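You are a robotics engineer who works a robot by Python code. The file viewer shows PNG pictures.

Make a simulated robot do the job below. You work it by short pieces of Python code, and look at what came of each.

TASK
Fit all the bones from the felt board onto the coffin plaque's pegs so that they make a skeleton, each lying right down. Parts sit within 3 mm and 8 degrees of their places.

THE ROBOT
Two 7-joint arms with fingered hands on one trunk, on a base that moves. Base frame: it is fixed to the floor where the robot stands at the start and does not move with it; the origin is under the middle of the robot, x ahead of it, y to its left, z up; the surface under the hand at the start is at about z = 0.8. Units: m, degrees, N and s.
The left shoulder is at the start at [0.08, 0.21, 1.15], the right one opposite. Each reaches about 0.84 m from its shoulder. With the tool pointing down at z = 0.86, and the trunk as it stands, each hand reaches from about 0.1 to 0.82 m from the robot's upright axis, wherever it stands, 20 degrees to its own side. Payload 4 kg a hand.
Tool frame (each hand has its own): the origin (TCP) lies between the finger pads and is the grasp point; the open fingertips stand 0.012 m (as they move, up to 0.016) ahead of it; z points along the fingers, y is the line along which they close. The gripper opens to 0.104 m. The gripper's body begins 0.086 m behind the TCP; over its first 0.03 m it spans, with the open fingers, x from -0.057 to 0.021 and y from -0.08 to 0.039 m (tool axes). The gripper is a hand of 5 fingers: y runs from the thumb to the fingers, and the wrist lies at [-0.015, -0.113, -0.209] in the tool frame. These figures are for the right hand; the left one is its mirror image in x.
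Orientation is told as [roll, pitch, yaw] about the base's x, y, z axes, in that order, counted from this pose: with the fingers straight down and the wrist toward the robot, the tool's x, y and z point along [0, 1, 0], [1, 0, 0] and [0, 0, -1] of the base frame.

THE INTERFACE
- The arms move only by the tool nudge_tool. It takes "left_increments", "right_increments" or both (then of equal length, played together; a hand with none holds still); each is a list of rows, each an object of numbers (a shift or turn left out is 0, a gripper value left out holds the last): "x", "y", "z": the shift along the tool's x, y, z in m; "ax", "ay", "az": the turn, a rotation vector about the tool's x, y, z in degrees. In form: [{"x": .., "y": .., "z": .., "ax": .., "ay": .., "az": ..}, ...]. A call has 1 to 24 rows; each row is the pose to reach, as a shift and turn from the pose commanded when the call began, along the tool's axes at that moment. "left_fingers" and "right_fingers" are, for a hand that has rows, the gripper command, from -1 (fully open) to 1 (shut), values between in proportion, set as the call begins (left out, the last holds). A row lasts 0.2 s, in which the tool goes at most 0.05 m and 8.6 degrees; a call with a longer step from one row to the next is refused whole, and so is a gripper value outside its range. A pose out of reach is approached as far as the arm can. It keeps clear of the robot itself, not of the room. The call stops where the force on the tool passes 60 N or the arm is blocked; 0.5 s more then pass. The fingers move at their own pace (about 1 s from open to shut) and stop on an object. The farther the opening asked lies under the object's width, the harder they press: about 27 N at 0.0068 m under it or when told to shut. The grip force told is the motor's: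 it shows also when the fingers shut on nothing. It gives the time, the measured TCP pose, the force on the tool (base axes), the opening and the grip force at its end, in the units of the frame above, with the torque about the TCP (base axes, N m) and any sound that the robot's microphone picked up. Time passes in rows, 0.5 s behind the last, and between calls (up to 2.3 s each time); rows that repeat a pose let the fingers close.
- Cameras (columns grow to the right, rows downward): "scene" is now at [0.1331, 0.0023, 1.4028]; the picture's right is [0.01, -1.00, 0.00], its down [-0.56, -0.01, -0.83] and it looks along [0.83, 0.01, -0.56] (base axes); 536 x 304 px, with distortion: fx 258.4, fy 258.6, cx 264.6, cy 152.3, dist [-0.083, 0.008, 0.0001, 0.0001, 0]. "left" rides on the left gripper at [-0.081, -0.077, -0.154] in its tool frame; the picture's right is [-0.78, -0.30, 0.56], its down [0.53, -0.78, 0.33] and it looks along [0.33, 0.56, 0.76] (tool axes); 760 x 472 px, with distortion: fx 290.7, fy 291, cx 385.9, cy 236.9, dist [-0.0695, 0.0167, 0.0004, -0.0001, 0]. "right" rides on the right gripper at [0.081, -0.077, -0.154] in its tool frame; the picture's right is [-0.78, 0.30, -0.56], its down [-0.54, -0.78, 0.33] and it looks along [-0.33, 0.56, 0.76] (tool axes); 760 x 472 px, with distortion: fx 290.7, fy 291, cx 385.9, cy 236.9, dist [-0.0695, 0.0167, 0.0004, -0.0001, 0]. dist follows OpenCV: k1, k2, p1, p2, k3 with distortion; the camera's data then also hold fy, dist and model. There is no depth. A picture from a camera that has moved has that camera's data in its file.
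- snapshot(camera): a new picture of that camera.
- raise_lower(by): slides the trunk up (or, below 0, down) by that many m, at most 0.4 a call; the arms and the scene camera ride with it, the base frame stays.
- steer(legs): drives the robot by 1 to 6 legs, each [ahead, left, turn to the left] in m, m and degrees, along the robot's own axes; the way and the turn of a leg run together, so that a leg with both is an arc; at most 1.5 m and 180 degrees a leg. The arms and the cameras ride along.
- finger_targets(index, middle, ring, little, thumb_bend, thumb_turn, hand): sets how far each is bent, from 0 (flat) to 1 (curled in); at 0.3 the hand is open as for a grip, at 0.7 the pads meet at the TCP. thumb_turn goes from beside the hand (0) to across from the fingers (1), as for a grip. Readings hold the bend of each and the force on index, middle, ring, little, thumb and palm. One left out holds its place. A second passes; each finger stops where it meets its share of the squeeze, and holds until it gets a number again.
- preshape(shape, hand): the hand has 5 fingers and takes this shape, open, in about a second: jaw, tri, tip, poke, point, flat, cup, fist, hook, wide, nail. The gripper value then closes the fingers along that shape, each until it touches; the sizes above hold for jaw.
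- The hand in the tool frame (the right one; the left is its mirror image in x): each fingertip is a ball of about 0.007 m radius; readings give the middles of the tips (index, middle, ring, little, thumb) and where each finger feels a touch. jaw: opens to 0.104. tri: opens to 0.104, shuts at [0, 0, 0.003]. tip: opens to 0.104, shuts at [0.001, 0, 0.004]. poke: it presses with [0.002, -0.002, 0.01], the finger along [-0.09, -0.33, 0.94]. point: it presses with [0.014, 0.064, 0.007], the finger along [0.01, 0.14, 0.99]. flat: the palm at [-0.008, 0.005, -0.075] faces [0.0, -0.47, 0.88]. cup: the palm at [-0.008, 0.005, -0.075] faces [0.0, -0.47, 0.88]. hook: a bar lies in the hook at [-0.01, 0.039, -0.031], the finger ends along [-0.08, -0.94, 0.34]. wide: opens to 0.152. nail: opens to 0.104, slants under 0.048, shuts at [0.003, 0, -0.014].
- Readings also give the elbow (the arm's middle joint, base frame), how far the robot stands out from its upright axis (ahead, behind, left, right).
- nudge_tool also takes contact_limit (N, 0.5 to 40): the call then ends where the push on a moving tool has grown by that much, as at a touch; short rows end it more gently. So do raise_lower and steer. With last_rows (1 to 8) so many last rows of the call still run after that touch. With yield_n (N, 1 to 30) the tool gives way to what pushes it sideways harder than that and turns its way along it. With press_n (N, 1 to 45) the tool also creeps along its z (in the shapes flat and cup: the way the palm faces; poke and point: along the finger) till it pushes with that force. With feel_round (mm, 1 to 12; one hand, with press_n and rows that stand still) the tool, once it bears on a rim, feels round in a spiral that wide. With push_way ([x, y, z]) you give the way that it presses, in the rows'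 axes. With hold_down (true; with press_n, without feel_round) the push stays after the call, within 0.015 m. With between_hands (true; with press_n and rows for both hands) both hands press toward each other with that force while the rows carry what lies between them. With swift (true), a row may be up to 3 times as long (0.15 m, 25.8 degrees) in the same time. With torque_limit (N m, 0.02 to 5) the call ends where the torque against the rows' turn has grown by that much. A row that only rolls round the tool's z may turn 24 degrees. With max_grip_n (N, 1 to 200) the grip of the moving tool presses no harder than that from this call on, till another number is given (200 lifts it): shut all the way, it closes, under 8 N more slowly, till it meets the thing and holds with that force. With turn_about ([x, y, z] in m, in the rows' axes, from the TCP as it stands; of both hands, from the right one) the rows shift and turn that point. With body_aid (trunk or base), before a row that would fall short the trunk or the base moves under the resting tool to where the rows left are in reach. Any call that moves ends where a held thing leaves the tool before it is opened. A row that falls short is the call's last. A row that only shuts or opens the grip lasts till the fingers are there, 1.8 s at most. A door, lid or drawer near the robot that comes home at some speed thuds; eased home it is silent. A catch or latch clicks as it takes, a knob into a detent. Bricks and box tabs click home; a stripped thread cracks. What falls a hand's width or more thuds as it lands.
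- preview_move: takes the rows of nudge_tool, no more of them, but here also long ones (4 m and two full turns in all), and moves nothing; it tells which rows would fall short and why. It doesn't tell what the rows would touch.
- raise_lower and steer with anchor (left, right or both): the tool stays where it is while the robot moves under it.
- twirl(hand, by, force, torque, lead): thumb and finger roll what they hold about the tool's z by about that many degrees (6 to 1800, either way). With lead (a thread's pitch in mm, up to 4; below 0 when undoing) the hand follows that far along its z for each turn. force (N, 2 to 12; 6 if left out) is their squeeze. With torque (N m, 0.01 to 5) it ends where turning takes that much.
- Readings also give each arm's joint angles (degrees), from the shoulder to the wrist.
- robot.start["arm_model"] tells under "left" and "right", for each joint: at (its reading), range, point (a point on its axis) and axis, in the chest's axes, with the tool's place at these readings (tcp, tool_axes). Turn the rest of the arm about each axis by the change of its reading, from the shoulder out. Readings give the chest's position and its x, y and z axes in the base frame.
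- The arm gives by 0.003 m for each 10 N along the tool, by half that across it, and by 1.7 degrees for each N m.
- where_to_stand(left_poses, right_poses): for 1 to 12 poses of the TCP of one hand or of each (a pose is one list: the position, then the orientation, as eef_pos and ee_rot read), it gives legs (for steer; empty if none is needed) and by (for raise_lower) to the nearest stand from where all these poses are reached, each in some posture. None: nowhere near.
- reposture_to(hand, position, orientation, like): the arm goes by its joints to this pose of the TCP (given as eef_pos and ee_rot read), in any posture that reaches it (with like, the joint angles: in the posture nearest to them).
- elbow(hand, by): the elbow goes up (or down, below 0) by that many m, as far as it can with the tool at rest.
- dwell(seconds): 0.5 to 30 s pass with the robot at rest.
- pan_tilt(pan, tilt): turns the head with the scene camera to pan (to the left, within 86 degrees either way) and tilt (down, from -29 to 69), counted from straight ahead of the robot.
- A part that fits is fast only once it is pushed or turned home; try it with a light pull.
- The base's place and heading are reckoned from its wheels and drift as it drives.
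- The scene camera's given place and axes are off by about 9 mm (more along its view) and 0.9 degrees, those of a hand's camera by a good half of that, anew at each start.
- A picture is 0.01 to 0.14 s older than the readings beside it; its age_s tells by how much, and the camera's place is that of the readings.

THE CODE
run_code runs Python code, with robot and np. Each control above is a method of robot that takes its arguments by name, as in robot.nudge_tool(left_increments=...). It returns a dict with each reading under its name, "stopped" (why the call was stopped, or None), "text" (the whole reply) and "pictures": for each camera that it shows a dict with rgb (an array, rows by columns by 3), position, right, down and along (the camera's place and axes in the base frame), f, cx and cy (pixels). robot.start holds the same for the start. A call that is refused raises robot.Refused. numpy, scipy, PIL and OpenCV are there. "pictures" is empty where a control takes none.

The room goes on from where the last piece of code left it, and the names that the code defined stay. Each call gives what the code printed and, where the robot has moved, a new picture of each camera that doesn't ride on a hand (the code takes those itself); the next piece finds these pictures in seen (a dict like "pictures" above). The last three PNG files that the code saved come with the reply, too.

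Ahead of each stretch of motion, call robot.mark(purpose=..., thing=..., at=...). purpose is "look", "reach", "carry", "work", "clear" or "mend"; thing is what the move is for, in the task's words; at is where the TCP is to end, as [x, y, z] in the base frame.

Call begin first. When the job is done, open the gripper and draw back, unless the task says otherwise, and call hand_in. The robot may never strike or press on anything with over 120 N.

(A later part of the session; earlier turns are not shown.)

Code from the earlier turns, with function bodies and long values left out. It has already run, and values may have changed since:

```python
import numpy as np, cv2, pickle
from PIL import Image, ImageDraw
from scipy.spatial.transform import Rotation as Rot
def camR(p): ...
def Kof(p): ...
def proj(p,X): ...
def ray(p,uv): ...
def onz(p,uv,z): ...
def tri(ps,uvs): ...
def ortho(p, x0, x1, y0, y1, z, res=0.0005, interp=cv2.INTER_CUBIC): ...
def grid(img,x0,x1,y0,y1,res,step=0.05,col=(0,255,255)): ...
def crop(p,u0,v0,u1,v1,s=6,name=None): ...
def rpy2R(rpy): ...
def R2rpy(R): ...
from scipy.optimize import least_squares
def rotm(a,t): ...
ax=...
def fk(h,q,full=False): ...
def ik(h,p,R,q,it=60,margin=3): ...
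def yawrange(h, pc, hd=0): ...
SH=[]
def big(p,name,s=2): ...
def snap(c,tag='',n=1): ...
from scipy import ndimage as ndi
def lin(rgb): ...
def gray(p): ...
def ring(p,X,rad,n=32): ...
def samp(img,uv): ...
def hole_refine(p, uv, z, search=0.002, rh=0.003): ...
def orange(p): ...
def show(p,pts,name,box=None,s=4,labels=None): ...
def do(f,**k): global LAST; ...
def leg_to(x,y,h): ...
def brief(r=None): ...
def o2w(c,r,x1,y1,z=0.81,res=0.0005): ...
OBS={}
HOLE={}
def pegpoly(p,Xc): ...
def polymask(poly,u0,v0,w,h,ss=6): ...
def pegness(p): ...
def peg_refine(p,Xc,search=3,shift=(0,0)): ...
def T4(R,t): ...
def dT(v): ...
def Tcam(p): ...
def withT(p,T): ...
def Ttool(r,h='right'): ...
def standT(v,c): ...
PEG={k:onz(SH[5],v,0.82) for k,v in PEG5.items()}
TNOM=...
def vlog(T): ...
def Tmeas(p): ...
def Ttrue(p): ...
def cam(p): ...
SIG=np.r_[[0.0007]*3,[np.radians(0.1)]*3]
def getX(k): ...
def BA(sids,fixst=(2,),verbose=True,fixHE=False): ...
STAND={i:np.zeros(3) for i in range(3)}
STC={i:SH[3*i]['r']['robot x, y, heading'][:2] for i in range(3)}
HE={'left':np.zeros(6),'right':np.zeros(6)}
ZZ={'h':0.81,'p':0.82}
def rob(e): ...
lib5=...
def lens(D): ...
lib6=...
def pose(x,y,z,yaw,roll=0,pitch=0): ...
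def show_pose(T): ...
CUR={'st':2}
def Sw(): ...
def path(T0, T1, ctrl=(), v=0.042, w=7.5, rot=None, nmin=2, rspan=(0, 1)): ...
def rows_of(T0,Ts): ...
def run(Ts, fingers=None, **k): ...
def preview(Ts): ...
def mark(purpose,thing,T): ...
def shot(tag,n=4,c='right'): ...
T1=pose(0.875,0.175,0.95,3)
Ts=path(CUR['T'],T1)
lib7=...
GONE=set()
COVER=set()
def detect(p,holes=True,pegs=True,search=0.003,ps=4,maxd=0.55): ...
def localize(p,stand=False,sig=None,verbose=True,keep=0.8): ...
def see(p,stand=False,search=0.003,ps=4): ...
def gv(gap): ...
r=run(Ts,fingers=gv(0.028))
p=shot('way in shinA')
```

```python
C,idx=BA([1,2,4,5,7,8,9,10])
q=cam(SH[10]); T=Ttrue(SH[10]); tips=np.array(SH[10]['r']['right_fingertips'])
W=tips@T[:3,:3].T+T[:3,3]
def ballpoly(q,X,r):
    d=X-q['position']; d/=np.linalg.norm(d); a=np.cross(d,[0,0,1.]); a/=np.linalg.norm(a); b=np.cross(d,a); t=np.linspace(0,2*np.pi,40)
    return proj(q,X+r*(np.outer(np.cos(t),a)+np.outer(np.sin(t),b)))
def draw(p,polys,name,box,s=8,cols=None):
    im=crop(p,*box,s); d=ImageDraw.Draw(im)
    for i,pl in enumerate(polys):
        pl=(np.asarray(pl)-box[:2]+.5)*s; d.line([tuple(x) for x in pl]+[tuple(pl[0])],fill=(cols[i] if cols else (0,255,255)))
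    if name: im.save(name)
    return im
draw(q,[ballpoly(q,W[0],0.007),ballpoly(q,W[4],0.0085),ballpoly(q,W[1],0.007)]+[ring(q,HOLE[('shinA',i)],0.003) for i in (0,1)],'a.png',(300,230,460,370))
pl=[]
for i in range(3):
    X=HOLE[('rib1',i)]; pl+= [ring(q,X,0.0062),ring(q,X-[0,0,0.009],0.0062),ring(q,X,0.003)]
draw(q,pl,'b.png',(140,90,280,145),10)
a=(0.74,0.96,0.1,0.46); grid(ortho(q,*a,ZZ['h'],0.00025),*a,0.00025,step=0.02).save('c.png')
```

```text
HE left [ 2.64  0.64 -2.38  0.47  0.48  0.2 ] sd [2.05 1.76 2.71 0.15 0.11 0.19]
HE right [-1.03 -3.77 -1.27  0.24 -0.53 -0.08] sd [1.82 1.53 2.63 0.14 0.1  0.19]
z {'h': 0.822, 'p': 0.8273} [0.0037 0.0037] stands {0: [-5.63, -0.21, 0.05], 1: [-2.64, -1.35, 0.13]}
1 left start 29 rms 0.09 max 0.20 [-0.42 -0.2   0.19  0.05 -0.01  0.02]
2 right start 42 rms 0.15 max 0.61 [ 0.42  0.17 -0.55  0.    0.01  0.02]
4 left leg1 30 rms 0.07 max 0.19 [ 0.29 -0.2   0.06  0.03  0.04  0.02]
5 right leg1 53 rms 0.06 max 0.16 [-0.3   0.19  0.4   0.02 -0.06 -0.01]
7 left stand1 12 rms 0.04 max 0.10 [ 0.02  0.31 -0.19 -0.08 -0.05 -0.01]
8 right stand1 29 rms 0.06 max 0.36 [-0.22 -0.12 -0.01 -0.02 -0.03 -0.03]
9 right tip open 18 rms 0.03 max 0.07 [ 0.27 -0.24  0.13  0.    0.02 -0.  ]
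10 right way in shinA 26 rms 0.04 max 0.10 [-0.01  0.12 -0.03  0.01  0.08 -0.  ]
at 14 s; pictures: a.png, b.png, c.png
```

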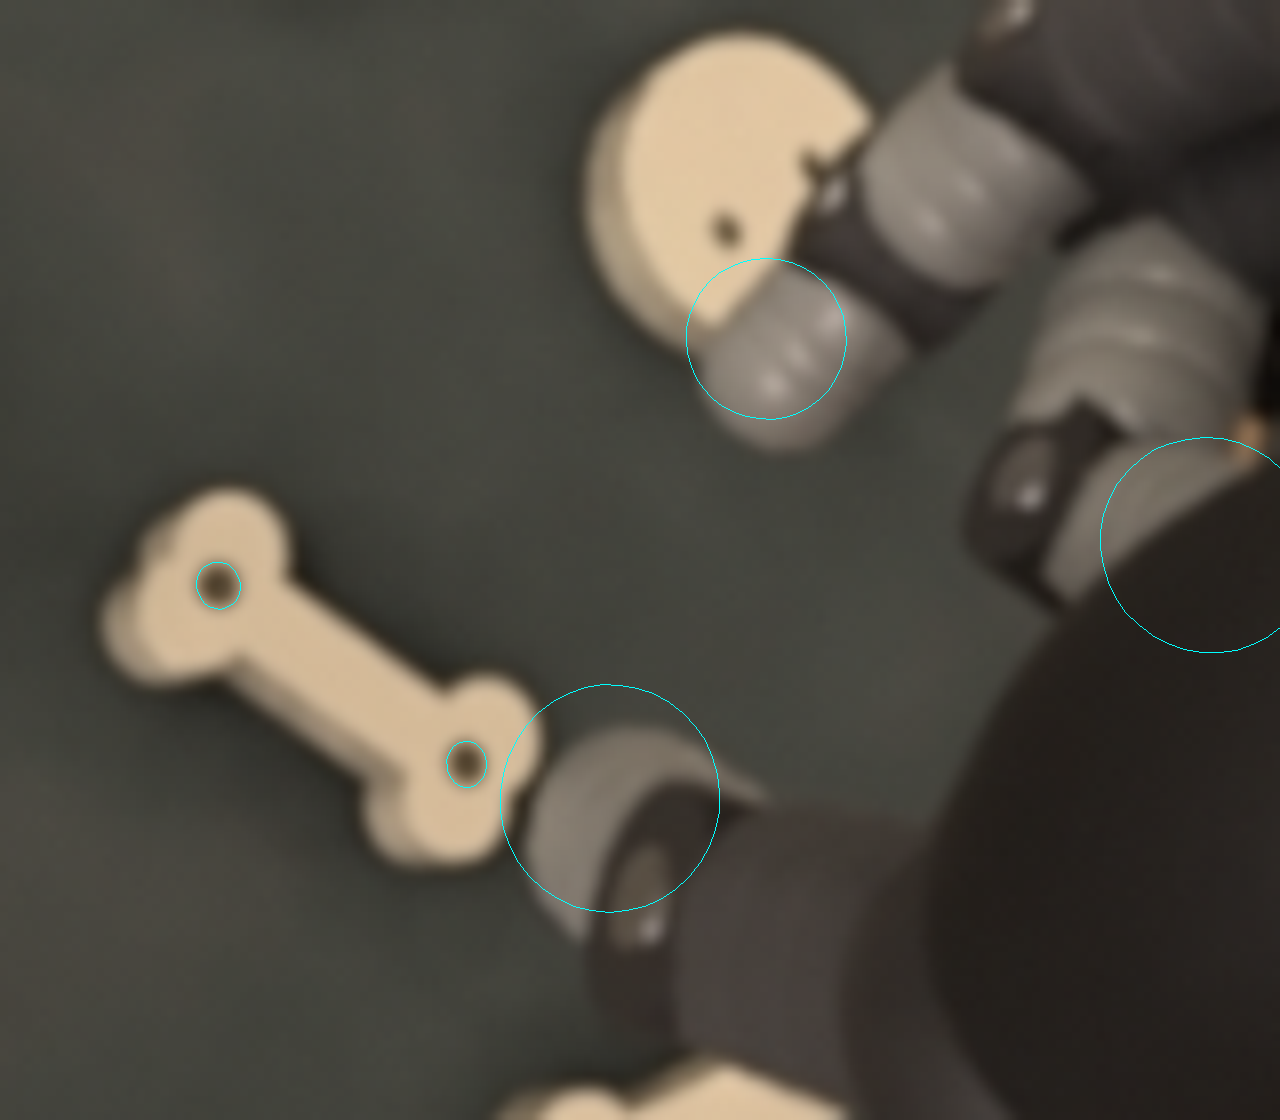

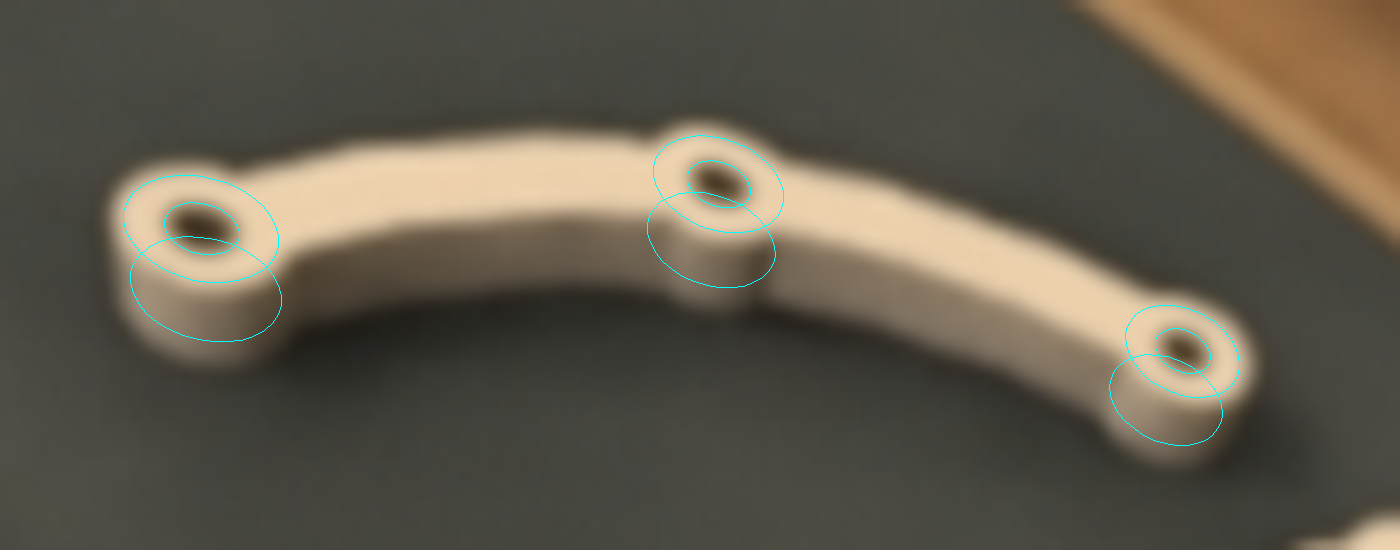

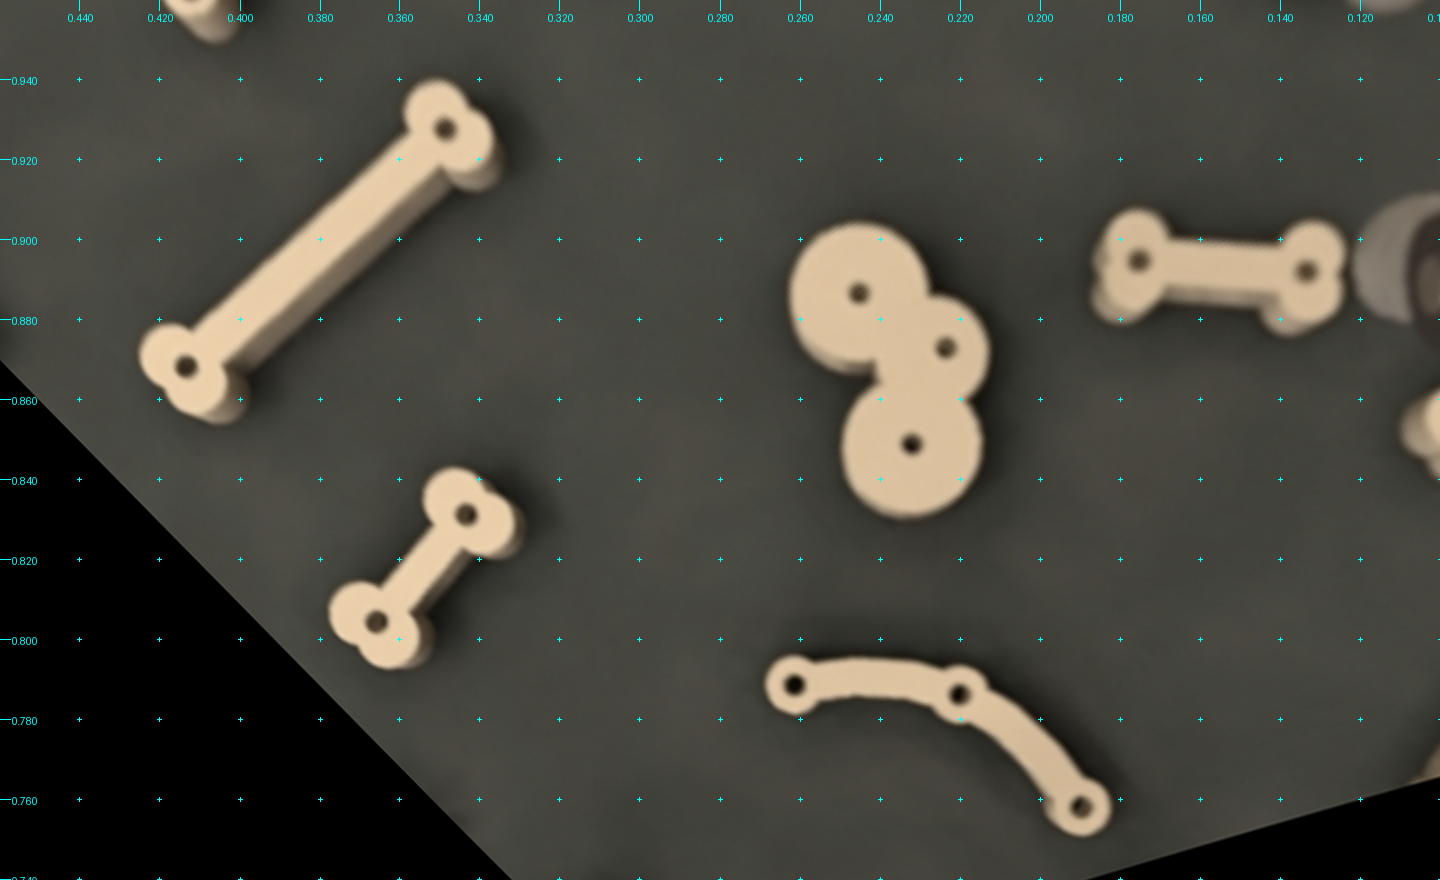

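```python
def tipfit(p,fi,a0,a1,off=(2.6,4.2),r0=0.0075,name=None):
    Tc=TNOM['right']@dT(HE['right']); q=withT(p,Tc); X=np.array(p['r']['right_fingertips'][fi])
    c=proj(q,X)+off; X=q['position']+ray(q,c)*np.linalg.norm(X-q['position'])
    d=ray(q,c); a=q['right']-d*(d@q['right']); a/=np.linalg.norm(a); b=np.cross(d,a)
    L=lin(p['rgb'])**0.7; pts=[]; ang=np.radians(np.arange(a0,a1,6)); rr=np.arange(r0-0.0025,r0+0.0025,0.00005)
    for t in ang:
        U=proj(q,X+np.outer(rr,np.cos(t)*a+np.sin(t)*b)); S=np.stack([ndi.map_coordinates(L[...,k],[U[:,1],U[:,0]],order=3) for k in range(3)],1)
        g=np.linalg.norm(np.gradient(ndi.gaussian_filter1d(S,4,axis=0,mode='nearest'),axis=0),axis=1); pts.append(rr[g.argmax()]*np.array([np.cos(t),np.sin(t)]))
    pts=np.array(pts); s=least_squares(lambda x:(np.linalg.norm(pts-x[:2],axis=1)-x[2])*1e4,[0,0,r0],loss='soft_l1',x_scale=1e-3).x
    Xn=X+s[0]*a+s[1]*b; print('tip',p['id'],fi,p['r']['right_fingertips'][fi],'r %.4f'%s[2],'uv',np.round(proj(q,Xn),2),'pred',np.round(proj(q,np.array(p['r']['right_fingertips'][fi])),2))
    cc=np.round(c).astype(int); box=(cc[0]-30,cc[1]-30,cc[0]+30,cc[1]+30)
    return proj(q,Xn),draw(q,[ballpoly(q,Xn,s[2]),proj(q,X+pts[:,:1]*a+pts[:,1:]*b)],None,box,7,[(0,255,255),(255,0,0)])
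ims=[];TIPOBS=[]
for sid,fi,a0,a1 in [(10,0,40,200),(10,4,150,300),(9,0,70,220),(9,4,110,270),(5,4,110,270),(5,0,80,230)]:
    uv,im=tipfit(SH[sid],fi,a0,a1); ims.append(np.array(im)); TIPOBS.append((np.array(SH[sid]['r']['right_fingertips'][fi]),uv))
Image.fromarray(np.vstack([np.hstack(ims[:3]),np.hstack(ims[3:])])).save('a.png')
```

```text
tip 10 0 [0.0, 0.0211, 0.0042] r 0.0069 uv [397.28 275.59] pred [395.28 271.8 ]
tip 10 4 [0.0003, -0.0216, 0.0036] r 0.0073 uv [375.87 332.44] pred [375.79 329.15]
tip 9 0 [-0.0002, 0.0579, 0.0017] r 0.0066 uv [412.08 233.88] pred [411.09 230.59]
tip 9 4 [-0.0001, -0.0592, 0.0019] r 0.0079 uv [358.48 397.73] pred [356.08 393.16]
tip 5 4 [-0.0001, -0.0592, 0.0019] r 0.0079 uv [358.79 397.28] pred [356.08 393.16]
tip 5 0 [0.0056, 0.0579, 0.0028] r 0.0059 uv [403.53 231.48] pred [404.47 226.93]
at 14 s; pictures: a.png
```

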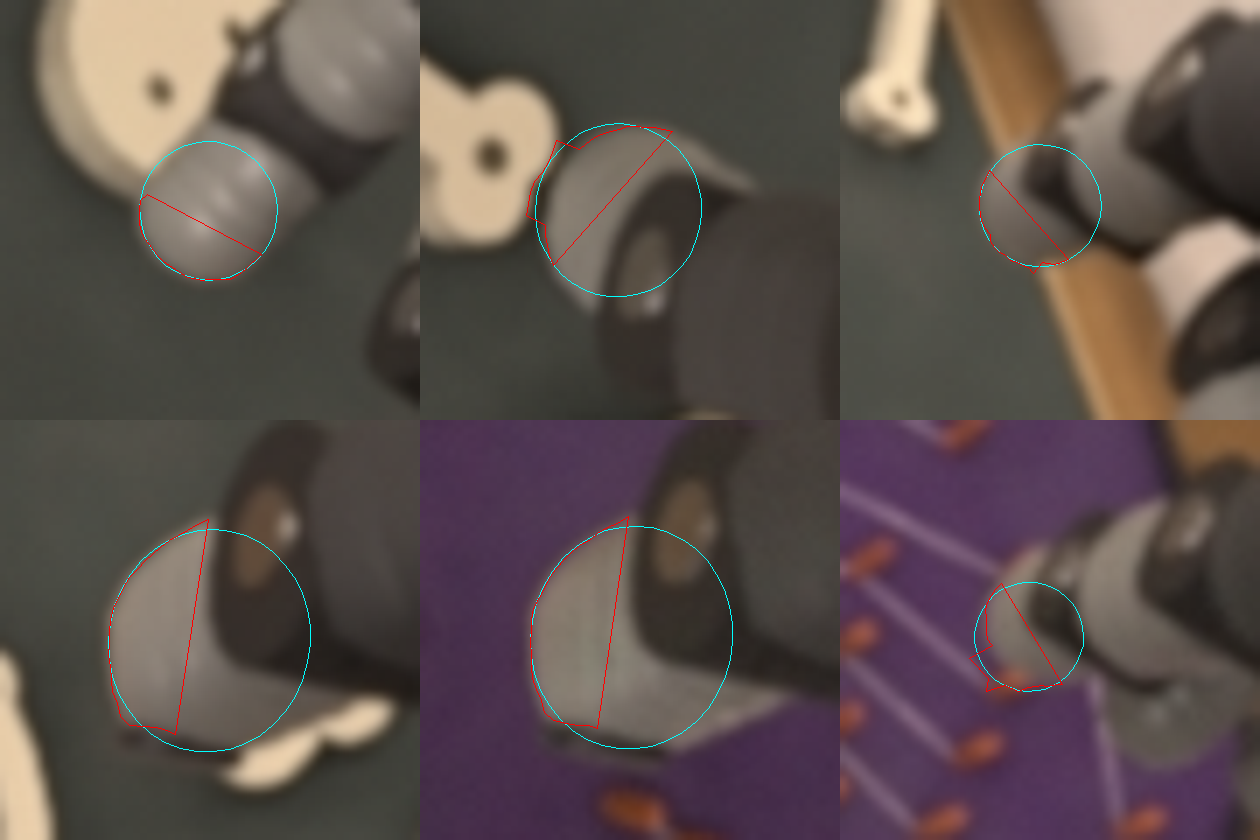

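```python
TIPS=[TIPOBS[0],(TIPOBS[1][0],np.array([378.2,333.5])),TIPOBS[2],TIPOBS[3]]
lib5=lib5.replace("out.append(x[zi]/zs); return","out.append(x[zi]/zs); out.append(extra(x[idx[('he','right')]],x[idx['z']])); return")
lib5=lib5.replace("    from scipy.optimize._numdiff","    while r<n: Sp[r,np.r_[idx[('he','right')],idx['z']]]=1; r+=1\n    from scipy.optimize._numdiff")
lib5+='''
ZPRIOR={}
def extra(he,z):
    q=withT(SH[10],TNOM['right']@dT(he))
    return np.r_[((proj(q,np.array([t[0] for t in TIPS]))-np.array([t[1] for t in TIPS]))/0.7).ravel(),[(z['hp'.index(k)]-v[0])/v[1] for k,v in ZPRIOR.items()]]
'''
open('lib5.py','w').write(lib5); exec(lib5)
C,idx=BA([1,2,4,5,7,8,9,10]); print(np.round(extra(HE['right'],[0,0])*0.7,2))
def bone_mid(n):
    A,B=HOLE[(n,0)],HOLE[(n,max(i for m,i in HOLE if m==n))]; return (A+B)/2,np.degrees(np.arctan2(*(B-A)[1::-1]))
m,a=bone_mid('shinA'); print(m,a)
CUR['T']=Ttrue(SH[10]); print(show_pose(CUR['T']))
T1=pose(m[0],m[1],ZZ['h']+0.03,a+90)
mark('reach','shin bone',T1)
Ts=path(CUR['T'],T1,ctrl=[[m[0],m[1],0.9]]); r=run(Ts)
p=shot('over shinA'); see(p)
show(p,list(OBS[p['id']].values()),'right.png',s=2)
C,idx=BA([1,2,4,5,7,8,9,10,11])
```

```text
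HE left [ 0.54  1.71 -1.4   0.4   0.42  0.09] sd [1.3  1.09 1.16 0.11 0.09 0.13]
HE right [-2.32 -5.95 -1.    0.32 -0.54 -0.17] sd [0.32 0.43 0.9  0.1  0.08 0.12]
z {'h': 0.8201, 'p': 0.8255} [0.0016 0.0016] stands {0: [-7.01, -2.02, 0.04], 1: [-3.28, -2.81, 0.12]}
1 left start 29 rms 0.09 max 0.20 [-0.34 -0.22  0.18  0.05 -0.01  0.02]
2 right start 42 rms 0.15 max 0.60 [ 0.33  0.18 -0.56  0.01  0.01  0.02]
4 left leg1 30 rms 0.07 max 0.19 [ 0.38 -0.22  0.03  0.03  0.04  0.02]
5 right leg1 53 rms 0.06 max 0.16 [-0.39  0.2   0.34  0.02 -0.06 -0.01]
7 left stand1 12 rms 0.04 max 0.10 [-0.02  0.34 -0.19 -0.09 -0.06 -0.02]
8 right stand1 29 rms 0.06 max 0.36 [-0.46  0.01 -0.01 -0.01 -0.04 -0.04]
9 right tip open 18 rms 0.03 max 0.07 [ 0.1  -0.15 -0.13 -0.    0.01 -0.01]
10 right way in shinA 26 rms 0.04 max 0.11 [ 0.15 -0.35  0.34  0.03  0.09 -0.01]
[-0.13 -0.16 -0.42 -0.26  0.82  0.04 -0.29  0.03]
[0.89513558 0.15629114 0.82008552] -93.69220250646504
[0.8749, 0.1759, 0.9501, 0.07, 0.22, 3.02]
run 5 rows; stopped None | off(mm,deg) [-1.0, -0.8, 1.0, -0.2, 0.1, -0.2] | F [0.4, 0.5, -0.1] gap 0.0267 grip 0.1 q [34.6, 21.3, -14.4, 92.6, -13.2, -80.9, 29.7] elb [0.5445, 0.0151, 0.9227] t 15.0
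loc 11 16 of 16 rms 0.12 d [0.12, 0.66, -0.5, 0.04, 0.06, -0.09] T [0.8947, 0.1558, 0.8496, 0.2, -0.12, -3.46]
HE left [ 0.3   1.87 -1.1   0.44  0.43  0.11] sd [1.18 0.96 1.14 0.1  0.08 0.12]
HE right [-2.33 -6.02 -1.02  0.31 -0.53 -0.14] sd [0.3  0.39 0.89 0.09 0.07 0.11]
z {'h': 0.8198, 'p': 0.8253} [0.0012 0.0012] stands {0: [-7.74, -1.74, 0.02], 1: [-3.95, -2.7, 0.1]}
1 left start 29 rms 0.09 max 0.21 [-0.36 -0.21  0.22  0.05 -0.01  0.02]
2 right start 42 rms 0.15 max 0.60 [ 0.35  0.17 -0.54  0.01 -0.    0.02]
4 left leg1 30 rms 0.07 max 0.22 [ 0.36 -0.23  0.04  0.03  0.04  0.02]
5 right leg1 53 rms 0.06 max 0.16 [-0.37  0.21  0.36  0.02 -0.07 -0.01]
7 left stand1 12 rms 0.04 max 0.11 [ 0.03  0.35 -0.23 -0.09 -0.06 -0.01]
8 right stand1 29 rms 0.06 max 0.36 [-0.35 -0.01  0.09 -0.02 -0.05 -0.02]
9 right tip open 18 rms 0.03 max 0.08 [ 0.15 -0.18 -0.05 -0.01  0.01  0.01]
10 right way in shinA 26 rms 0.04 max 0.12 [ 0.09 -0.61  0.46  0.01  0.08  0.02]
11 right over shinA 16 rms 0.04 max 0.12 [-0.01  0.44 -0.34  0.04  0.05 -0.06]
at 15 s; pictures: scene, right.png
```

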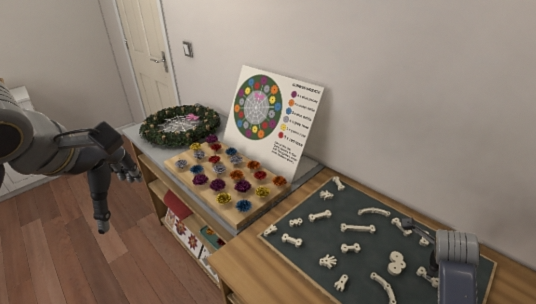

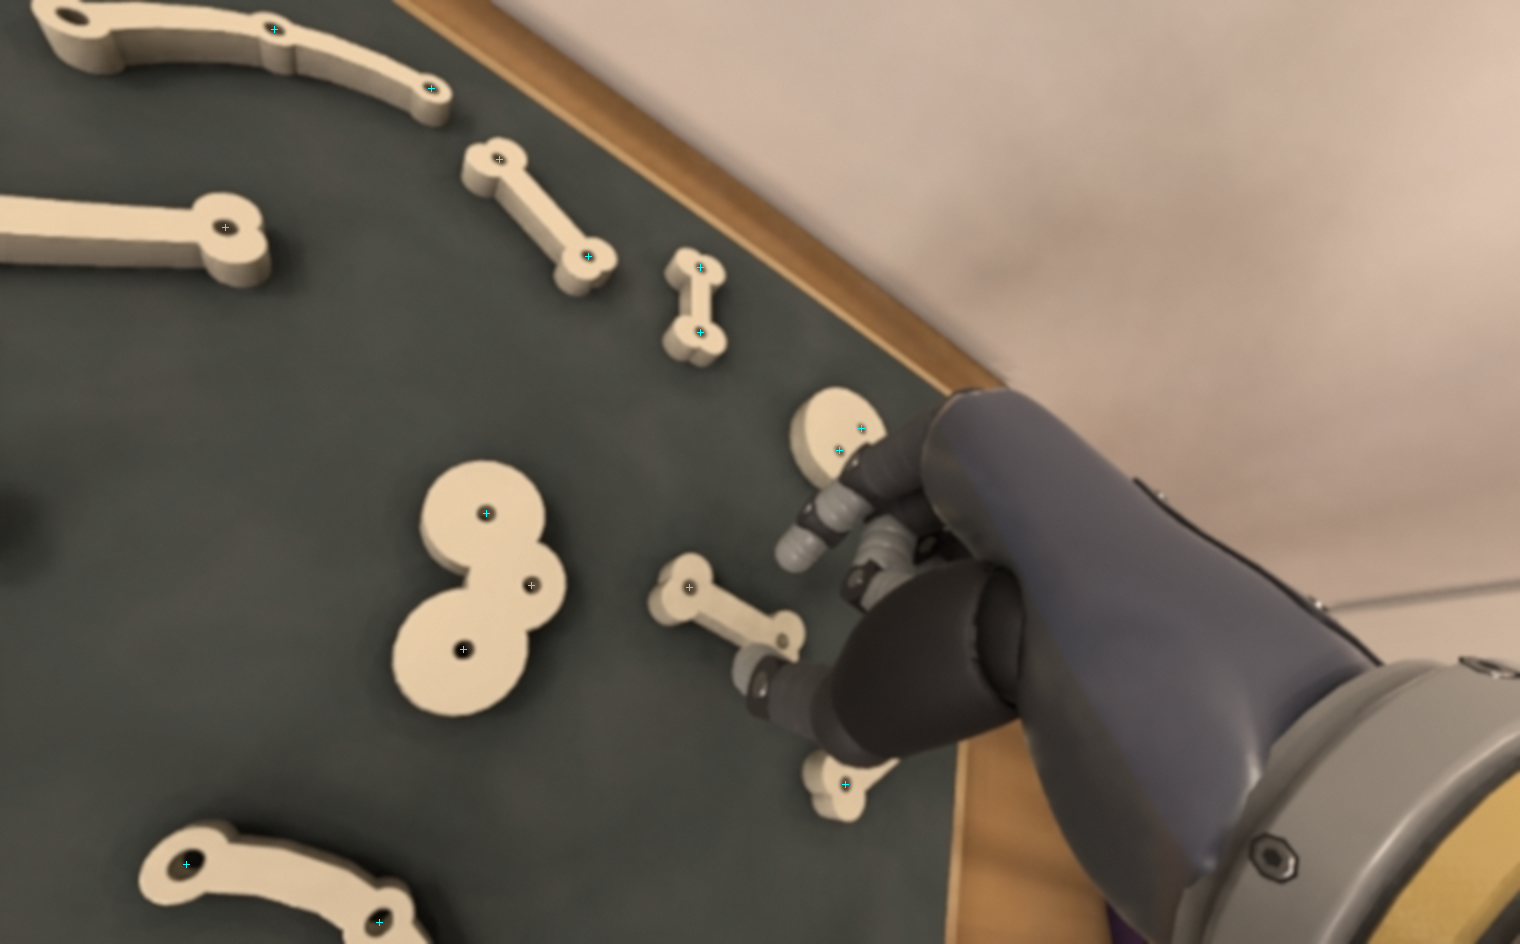

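```python
import matplotlib; matplotlib.use('Agg'); import matplotlib.pyplot as plt
def profile(q,A,B,t0,t1,ws,z):
    u=(B-A)/np.linalg.norm(B-A); n=np.array([-u[1],u[0],0]); ts=np.linspace(t0,t1,15)
    X=A+ts[:,None,None]*u+ws[None,:,None]*n; X[...,2]=z
    U=proj(q,X); return ndi.map_coordinates(gray(q),[U[...,1],U[...,0]],order=3).mean(0),n
ws=np.arange(-0.03,0.03,0.0001); fig,ax=plt.subplots(3,1,figsize=(14,12))
for a_,(sid,n,t0,t1) in zip(ax,[(11,'collar',0.06,0.072),(11,'shinA',0.012,0.02),(11,'humA',0.015,0.03)]):
    q=cam(SH[sid]); A,B=HOLE[(n,0)],HOLE[(n,1)]; pr,nn=profile(q,A,B,t0,t1,ws,ZZ['h'])
    d=A+(B-A)/np.linalg.norm(B-A)*(t0+t1)/2-q['position']; k=(d@nn)/-d[2]
    g=np.abs(np.gradient(pr)); pk=[i for i in range(1,len(g)-1) if g[i]>g[i-1] and g[i]>=g[i+1] and g[i]>0.08*g.max()]
    print(n,'slope',round(k,3),'edges',np.round(ws[pk]*1000,1)); a_.plot(ws*1000,pr); a_.grid()
plt.savefig('a.png',dpi=80); plt.close()
```

```text
Traceback (most recent call last):
  File "code20", line 2, in <module>
    import matplotlib; matplotlib.use('Agg'); import matplotlib.pyplot as plt
    ^^^^^^^^^^^^^^^^^
ModuleNotFoundError: No module named 'matplotlib'
at 15 s; pictures: none, as the robot has not moved
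```

```python
def profile(q,A,B,t0,t1,ws,z):
    u=(B-A)/np.linalg.norm(B-A); n=np.array([-u[1],u[0],0]); ts=np.linspace(t0,t1,15)
    X=A+ts[:,None,None]*u+ws[None,:,None]*n; X[...,2]=z
    U=proj(q,X); return ndi.map_coordinates(gray(q),[U[...,1],U[...,0]],order=3).mean(0),n
ws=np.arange(-0.03,0.03,0.00005)
for (sid,n,t0,t1) in [(11,'collar',0.06,0.072),(10,'collar',0.02,0.04),(11,'shinA',0.012,0.02),(11,'humA',0.015,0.03),(10,'foreA',0.015,0.02),(5,'femA',0.02,0.04)]:
    q=cam(SH[sid]); A,B=HOLE[(n,0)],HOLE[(n,1)]; pr,nn=profile(q,A,B,t0,t1,ws,ZZ['h'])
    d=A+(B-A)/np.linalg.norm(B-A)*(t0+t1)/2-q['position']; k=(d@nn)/-d[2]
    g=np.abs(np.gradient(pr)); pk=[i for i in range(1,len(g)-1) if g[i]>g[i-1] and g[i]>=g[i+1] and g[i]>0.08*g.max()]
    e=ws[pk]; w=e[np.argmax(np.abs(e))]; top=e[np.argsort(np.abs(e))[:2]]; tw=np.abs(top).mean()
    dd=d@nn+w; th=(-d[2])*( (d@nn+np.sign(w)*tw)/dd-1)
    print(n,'slope',round(k,3),'edges',np.round(e*1000,2),'thick',round(th*1000,2))
```

```text
collar slope 0.797 edges [-13.8  -5.4   5.3] thick 11.69
collar slope 0.561 edges [-11.3   -5.4    5.35] thick 11.36
shinA slope 0.404 edges [-9.45 -5.45  5.35] thick 11.47
humA slope 0.852 edges [-14.2   -8.95  -5.45   5.4 ] thick 11.32
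foreA slope 0.315 edges [-7.75 -4.35  4.35] thick 11.81
femA slope 0.71 edges [-14.2   -6.55   6.5 ] thick 11.4
at 15 s; pictures: none, as the robot has not moved
```

```python
TH=0.0115
m,a=bone_mid('shinA'); CUR['T']=Ttrue(SH[11])
T1=pose(m[0],m[1],0.8255,a+90)
mark('reach','shin bone',pose(m[0],m[1],0.821,a+90))
Ts=path(CUR['T'],T1,v=0.009)+[pose(m[0],m[1],z,a+90) for z in np.arange(0.8248,0.8165,-0.0007)]
r=run(Ts,contact_limit=2.0); print(r['text'][:400]); print(r['right_finger forces'],r['right_eef_pos'])
p=shot('touch felt'); see(p)
crop(p,300,220,480,380,7,'a.png')
```

```text
run 17 rows; stopped stopped in row 17 (right hand): the force on the tool changed by as much as was asked; the commanded pose now lies on the row's line, as far along as the tool got | off(mm,deg) [-0.4, 1.5, -4.3, -0.3, -0.0, 0.2] | F [-0.6, -0.3, 2.0] gap 0.027 grip 0.2 q [34.4, 19.4, -14.3, 89.0, -14.3, -75.8, 31.6] elb [0.537, 0.0137, 0.9218] t 19.0
clock: 19.0
left_eef_pos: [0.3482, 0.5652, 1.1678]
left_ee_rot: [-0.2, 0.1, 47.5]
left_ft_force: [-0.5, 0.1, 0.4]
left_torque: [0.04, -0.03, 0.03]
left_finger_gap: 0.1037
left_grasp_force: 0.0
left_shape: jaw
left_bend: [0.3, 0.3, 0.3, 0.3, 0.3, 0.97]
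left_finger forces: [0.0, 0.0, 0.1, 0.0, 0.1, 0.0]
left_fingertips: [[-0.0057, 0.0585, 0.0028], [0.011, 0.0589, 0.0043], [0.0282, 0.0602, -0.0001], 
[0.8, 0.0, 0.0, 0.0, 0.7, 0.0] [0.8965, 0.1557, 0.8214]
loc 12 12 of 12 rms 0.09 d [-0.4, -0.02, 0.55, 0.08, 0.08, 0.01] T [0.8965, 0.1565, 0.8205, 0.11, -0.13, -3.97]
at 19 s; pictures: scene, a.png
```

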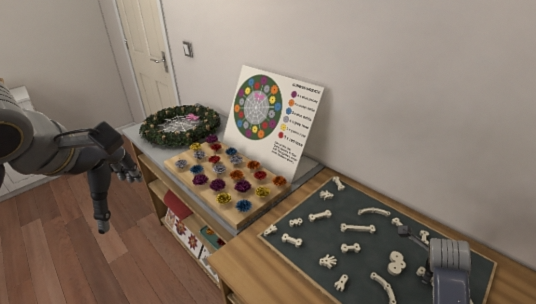

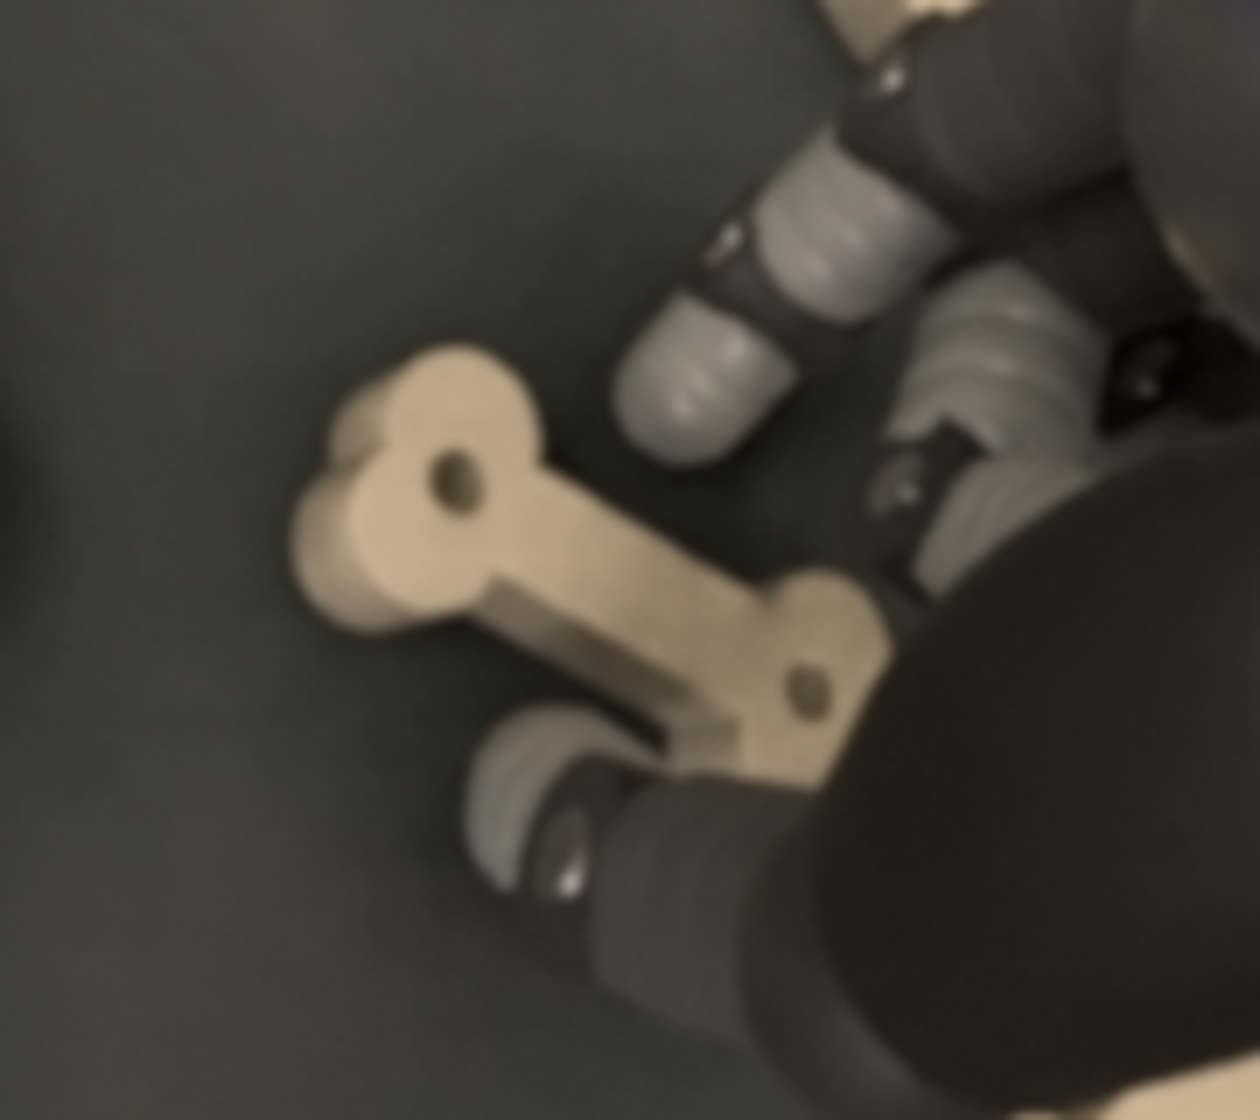

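```python
CUR['T']=Ttrue(SH[12]); print(m)
T1=pose(m[0],m[1],0.8211,a+90)
mark('reach','shin bone',T1)
r=run([T1]*5,fingers=1,max_grip_n=10); print(r['right_finger forces'],r['right_fingertips']); print([l for l in r['text'].split('\n') if not l.startswith('left')])
GONE.add('shinA')
p=shot('gripped'); see(p)
crop(p,300,220,480,380,7,'a.png')
```

```text
[0.89498336 0.15615845 0.81982613]
run 5 rows; stopped None | off(mm,deg) [-0.1, -1.3, -0.5, 0.2, -0.4, 0.2] | F [-0.3, -0.4, 0.3] gap 0.0077 grip 10.3 q [34.2, 19.5, -14.4, 89.2, -14.6, -76.7, 31.6] elb [0.5336, 0.0115, 0.9216] t 20.4
[9.2, 0.0, 0.0, 0.0, 9.2, 0.1] [[0.0018, 0.0092, 0.0038], [-0.0088, -0.0043, -0.0499], [-0.025, -0.007, -0.0584], [-0.0363, -0.0079, -0.0641], [-0.0002, -0.0113, 0.0029]]
['clock: 20.4', 'right_eef_pos: [0.8937, 0.1561, 0.8216]', 'right_ee_rot: [-0.4, 0.2, -4.0]', 'right_ft_force: [-0.3, -0.4, 0.3]', 'right_mean force: [-0.02, 0.06, 0.21]', 'right_torque: [0.01, -0.04, -0.01]', 'right_finger_gap: 0.0077', 'right_grasp_force: 10.3', 'right_shape: tip', 'right_bend: [0.68, 0.95, 0.97, 0.98, 0.67, 1.0]', 'right_finger forces: [9.2, 0.0, 0.0, 0.0, 9.2, 0.1]', 'right_fingertips: [[0.0018, 0.0092, 0.0038], [-0.0088, -0.0043, -0.0499], [-0.025, -0.007, -0.0584], [-0.0363, -0.0079, -0.0641], [-0.0002, -0.0113, 0.0029]]', 'right_touch: [[0.0013, 0.0053, 0.0043], -, -, -, [-0.0001, -0.0061, 0.0031]]', 'right_joint angles: [34.2, 19.5, -14.4, 89.2, -14.6, -76.7, 31.6]', 'right_elbow: [0.5336, 0.0115, 0.9216]', "right joints allow a turn about the tool's z of: [140.0, -170.0]", 'trunk travel left (down, up): [-0.585, 0.255]', 'robot x, y, heading: [0.2477, 0.0781, 47.7]', 'stands out: [0.535, 0.27, 0.536, 0.485]', 'chest position: [0.2463, 0.0841, 1.2096]', 'chest axes: [[0.6753, 0.7375, -0.0023], [-0.7375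, 0.6753, -0.0002], [0.0014, 0.0018, 1.0]]', 'head pan, tilt: [0.8, 34.0]']
loc 13 12 of 12 rms 0.06 d [-0.36, -0.39, 0.24, 0.01, 0.03, -0.01] T [0.8945, 0.1564, 0.8215, -0.31, 0.21, -3.98]
at 20 s; pictures: scene, a.png
```

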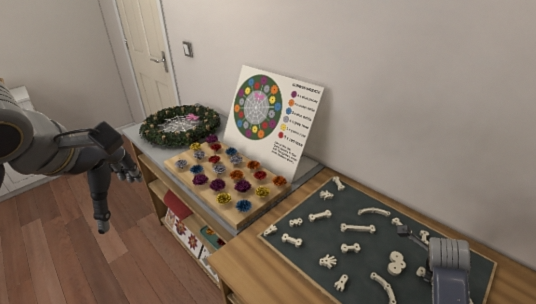

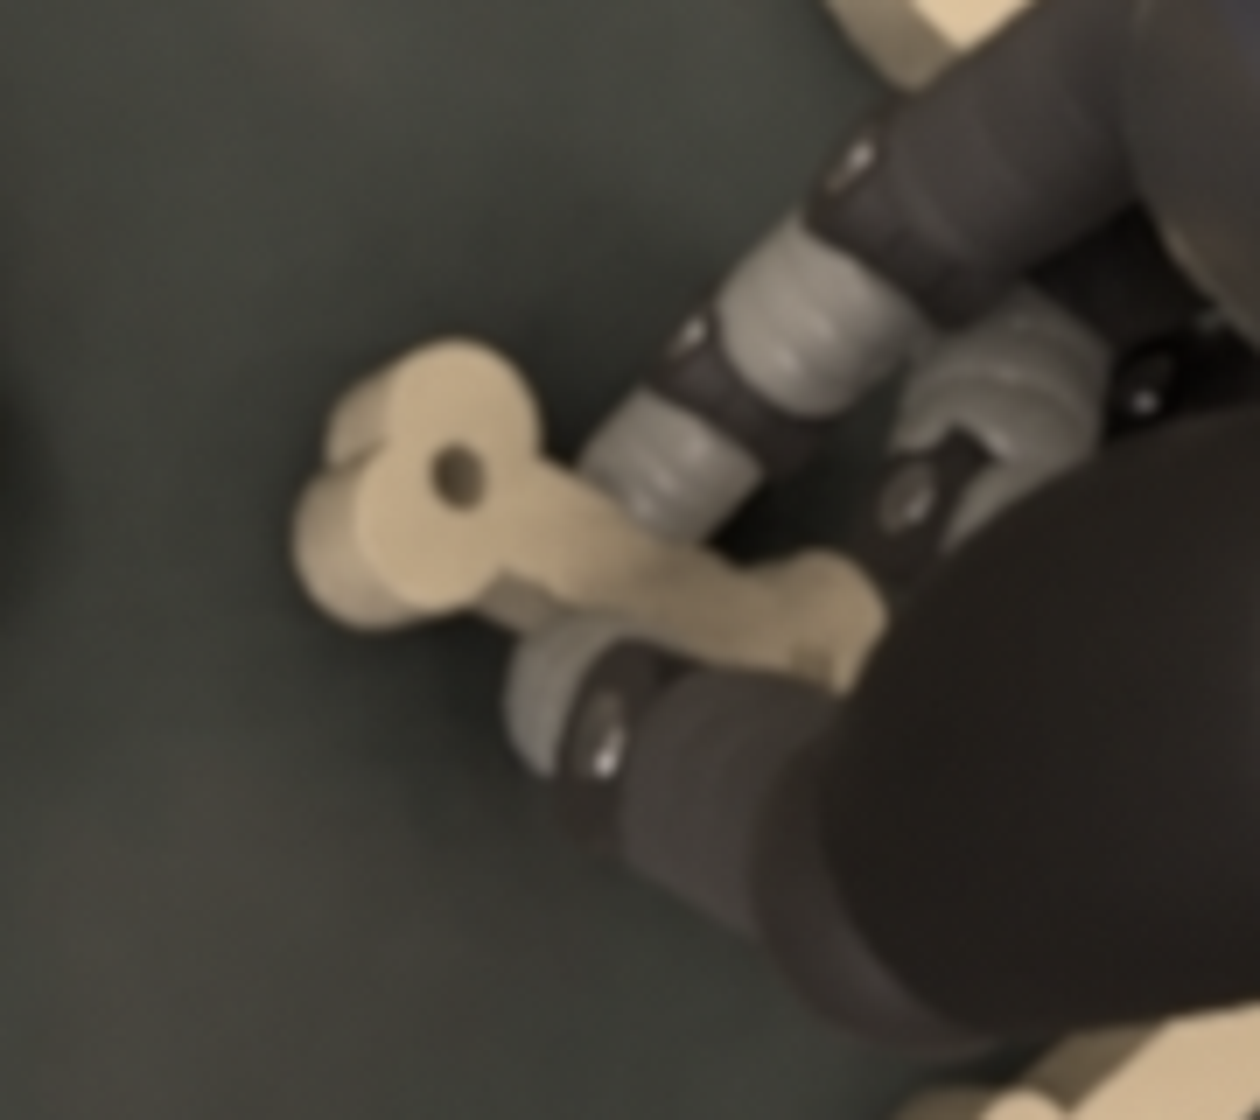

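```python
lib8=r'''
def nh(D,n): return max(i for m,i in D if m==n)+1
def frame_of(A,B,z=None):
    a=np.arctan2(*(B-A)[1::-1]); m=(A+B)/2
    return T4(Rot.from_rotvec([0,0,a]).as_matrix(),[m[0],m[1],m[2] if z is None else z])
def boneT(n): return frame_of(HOLE[(n,0)],HOLE[(n,nh(HOLE,n)-1)])
def ap(T,X): return np.asarray(X)@T[:3,:3].T+T[:3,3]
def spl(p):
    if '_s' not in p: p['_s']=ndi.spline_filter(gray(p).astype(float),3)
    return p['_s']
def isamp(p,U): return ndi.map_coordinates(spl(p),[U[...,1],U[...,0]],order=3,prefilter=False,mode='nearest')
def resample(P,ds):
    Q=np.vstack([P,P[:1]]); s=np.r_[0,np.cumsum(np.linalg.norm(np.diff(Q,axis=0),axis=1))]; t=np.linspace(0,s[-1],int(s[-1]/ds),endpoint=False)
    return np.c_[np.interp(t,s,Q[:,0]),np.interp(t,s,Q[:,1])]
def normals(P,sm=1.0):
    Q=ndi.gaussian_filter1d(P,sm,axis=0,mode='wrap'); t=np.roll(Q,-1,0)-np.roll(Q,1,0); t/=np.linalg.norm(t,axis=1)[:,None]
    return np.c_[t[:,1],-t[:,0]]
def edge_search(p,U,N,rng=2.5,step=0.1):
    # strongest fall of brightness along N (pixels); gives offset, strength, inner level
    o=np.arange(-rng-step,rng+1.5*step,step); I=isamp(p,U[:,None]+o[None,:,None]*N[:,None])
    g=-(I[:,2:]-I[:,:-2])/(2*step); o=o[1:-1]; k=g.argmax(1); ok=(k>0)&(k<len(o)-1); k=np.clip(k,1,len(o)-2); i=np.arange(len(U))
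    a,b,c=g[i,k-1],g[i,k],g[i,k+1]; d=o[k]+step*np.clip((a-c)/(2*(a-2*b+c)-1e-12),-1,1)
    return d,b*ok,isamp(p,U+(d[:,None]-2)*N)
def img_normals(q,X,Nw):
    Tw=np.cross([0,0,1.],Nw) if Nw.shape[1]==3 else None
    U=proj(q,X); t=proj(q,X+1e-4*Tw)-U; n=np.c_[t[:,1],-t[:,0]]; n/=np.linalg.norm(n,axis=1)[:,None]
    s=np.sum((proj(q,X+1e-4*Nw)-U)*n,1)/1e-4
    return U,n*np.sign(s)[:,None],np.abs(s)
SHAPE={}
def bone_ortho(q,T,res=0.0002,hx=0.062,hy=0.04):
    xs=np.arange(-hx,hx,res); ys=np.arange(hy,-hy,-res); X,Y=np.meshgrid(xs,ys)
    U=proj(q,ap(T,np.stack([X,Y,0*X],-1))).astype(np.float32); return U
def make_shape(n,sids=None,thr=0.72,nv=3):
    T=boneT(n); k=nh(HOLE,n); hs=np.array([ap(np.linalg.inv(T),HOLE[(n,i)])[:2] for i in range(k)]); res=0.0002
    if sids is None:
        c=[]
        for s in OBS:
            if all(('h',n,i) in OBS[s] for i in range(k)):
                q=cam(SH[s]); d=T[:3,3]-q['position']; c.append((np.linalg.norm(d)**2/abs(d[2])*(0.75 if q['cam']=='left' else 1),s))
        c.sort(); sids=[s for w,s in c[:nv] if w<c[0][0]*1.7]
    Is=[]
    for s in sids:
        q=cam(SH[s]); U=bone_ortho(q,T); lv=np.median(np.concatenate([isamp(q,ring(q,HOLE[(n,i)],0.0048)) for i in range(k)])); Is.append(isamp(q,U)/lv)
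    I=np.median(Is,0) if len(Is)>2 else np.mean(Is,0)
    M=(I>thr).astype(np.uint8); px=lambda P:np.c_[(P[:,0]+0.062)/res,(0.04-P[:,1])/res]
    for h in px(hs): cv2.circle(M,tuple(np.round(h).astype(int).tolist()),25,1,-1)
    M=cv2.morphologyEx(M,cv2.MORPH_OPEN,cv2.getStructuringElement(cv2.MORPH_ELLIPSE,(7,7)))
    lab,_=ndi.label(M); h=np.round(px(hs)).astype(int); M=np.isin(lab,lab[h[:,1],h[:,0]]).astype(np.uint8)
    c=max(cv2.findContours(M,cv2.RETR_EXTERNAL,cv2.CHAIN_APPROX_NONE)[0],key=len)[:,0].astype(float)
    P=np.c_[c[:,0]*res-0.062,0.04-c[:,1]*res]
    if np.sum(P[:,0]*np.roll(P[:,1],-1)-P[:,1]*np.roll(P[:,0],-1))<0: P=P[::-1]
    P=resample(ndi.gaussian_filter1d(P,2,axis=0,mode='wrap'),0.0007)
    for it in range(2):
        N=normals(P); D=[];Wt=[]
        for s in sids:
            q=cam(SH[s]); U,nn,sc=img_normals(q,ap(T,np.c_[P,0*P[:,0]]),np.c_[N,0*P[:,0]]@T[:3,:3].T)
            d,g,lv=edge_search(q,U,nn,1.5); D.append(np.clip(d/sc,-0.001,0.001)); Wt.append((np.maximum(g,0)/np.median(lv)*sc/1000)**2+1e-9)
        D=np.array(D);Wt=np.array(Wt); gs=lambda a:ndi.gaussian_filter1d(a,1.0,mode='wrap')
        P=P+(gs((D*Wt).sum(0))/(gs(Wt.sum(0))+1e-4))[:,None]*N; P=resample(P,0.0007)
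    set_shape(n,P,hs); SHAPE[n]['sids']=sids
    im=cv2.cvtColor((np.clip(I/1.2,0,1)**(1/2.2)*255).astype(np.uint8),cv2.COLOR_GRAY2RGB)
    cv2.polylines(im,[np.round(px(P)*16).astype(np.int32)],True,(255,0,0),1,cv2.LINE_AA,4); cv2.putText(im,n+str(sids),(5,25),0,0.8,(0,255,255),2)
    return im
def set_shape(n,P,hs):
    M=np.zeros((400,620),np.uint8); cv2.fillPoly(M,[np.round(np.c_[(P[:,0]+0.062)/0.0002,(P[:,1]+0.04)/0.0002]*16).astype(np.int32)],1,shift=4)
    sd=(ndi.distance_transform_edt(1-M)-ndi.distance_transform_edt(M))*0.0002
    yy,xx=np.nonzero(M); SHAPE[n]=dict(P=P,N=normals(P),holes=hs,sd=sd,com=np.array([xx.mean()*0.0002-0.062,yy.mean()*0.0002-0.04]),area=M.sum()*4e-8)
def sdf(n,X):
    X=np.asarray(X); c=np.clip(X[...,:2],[-0.0615,-0.0395],[0.0615,0.0395])
    return ndi.map_coordinates(SHAPE[n]['sd'],[(c[...,1]+0.04)/0.0002,(c[...,0]+0.062)/0.0002],order=1)+np.linalg.norm(X[...,:2]-c,axis=-1)
def mosaic(ims,nc,name,sc=1):
    ims=[np.array(i) for i in ims]
    while len(ims)%nc: ims.append(ims[0]*0)
    A=np.vstack([np.hstack(ims[i:i+nc]) for i in range(0,len(ims),nc)]); im=Image.fromarray(A)
    im.resize((int(im.width*sc),int(im.height*sc)),Image.LANCZOS).save(name)
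'''
open('lib8.py','w').write(lib8); exec(lib8)
BONES=sorted({k[0] for k in HOLE})
ims=[make_shape(n) for n in BONES]
mosaic(ims[:12],3,'a.png',0.9); mosaic(ims[12:],3,'b.png',0.9)
```

```text
at 20 s; pictures: a.png, b.png
```

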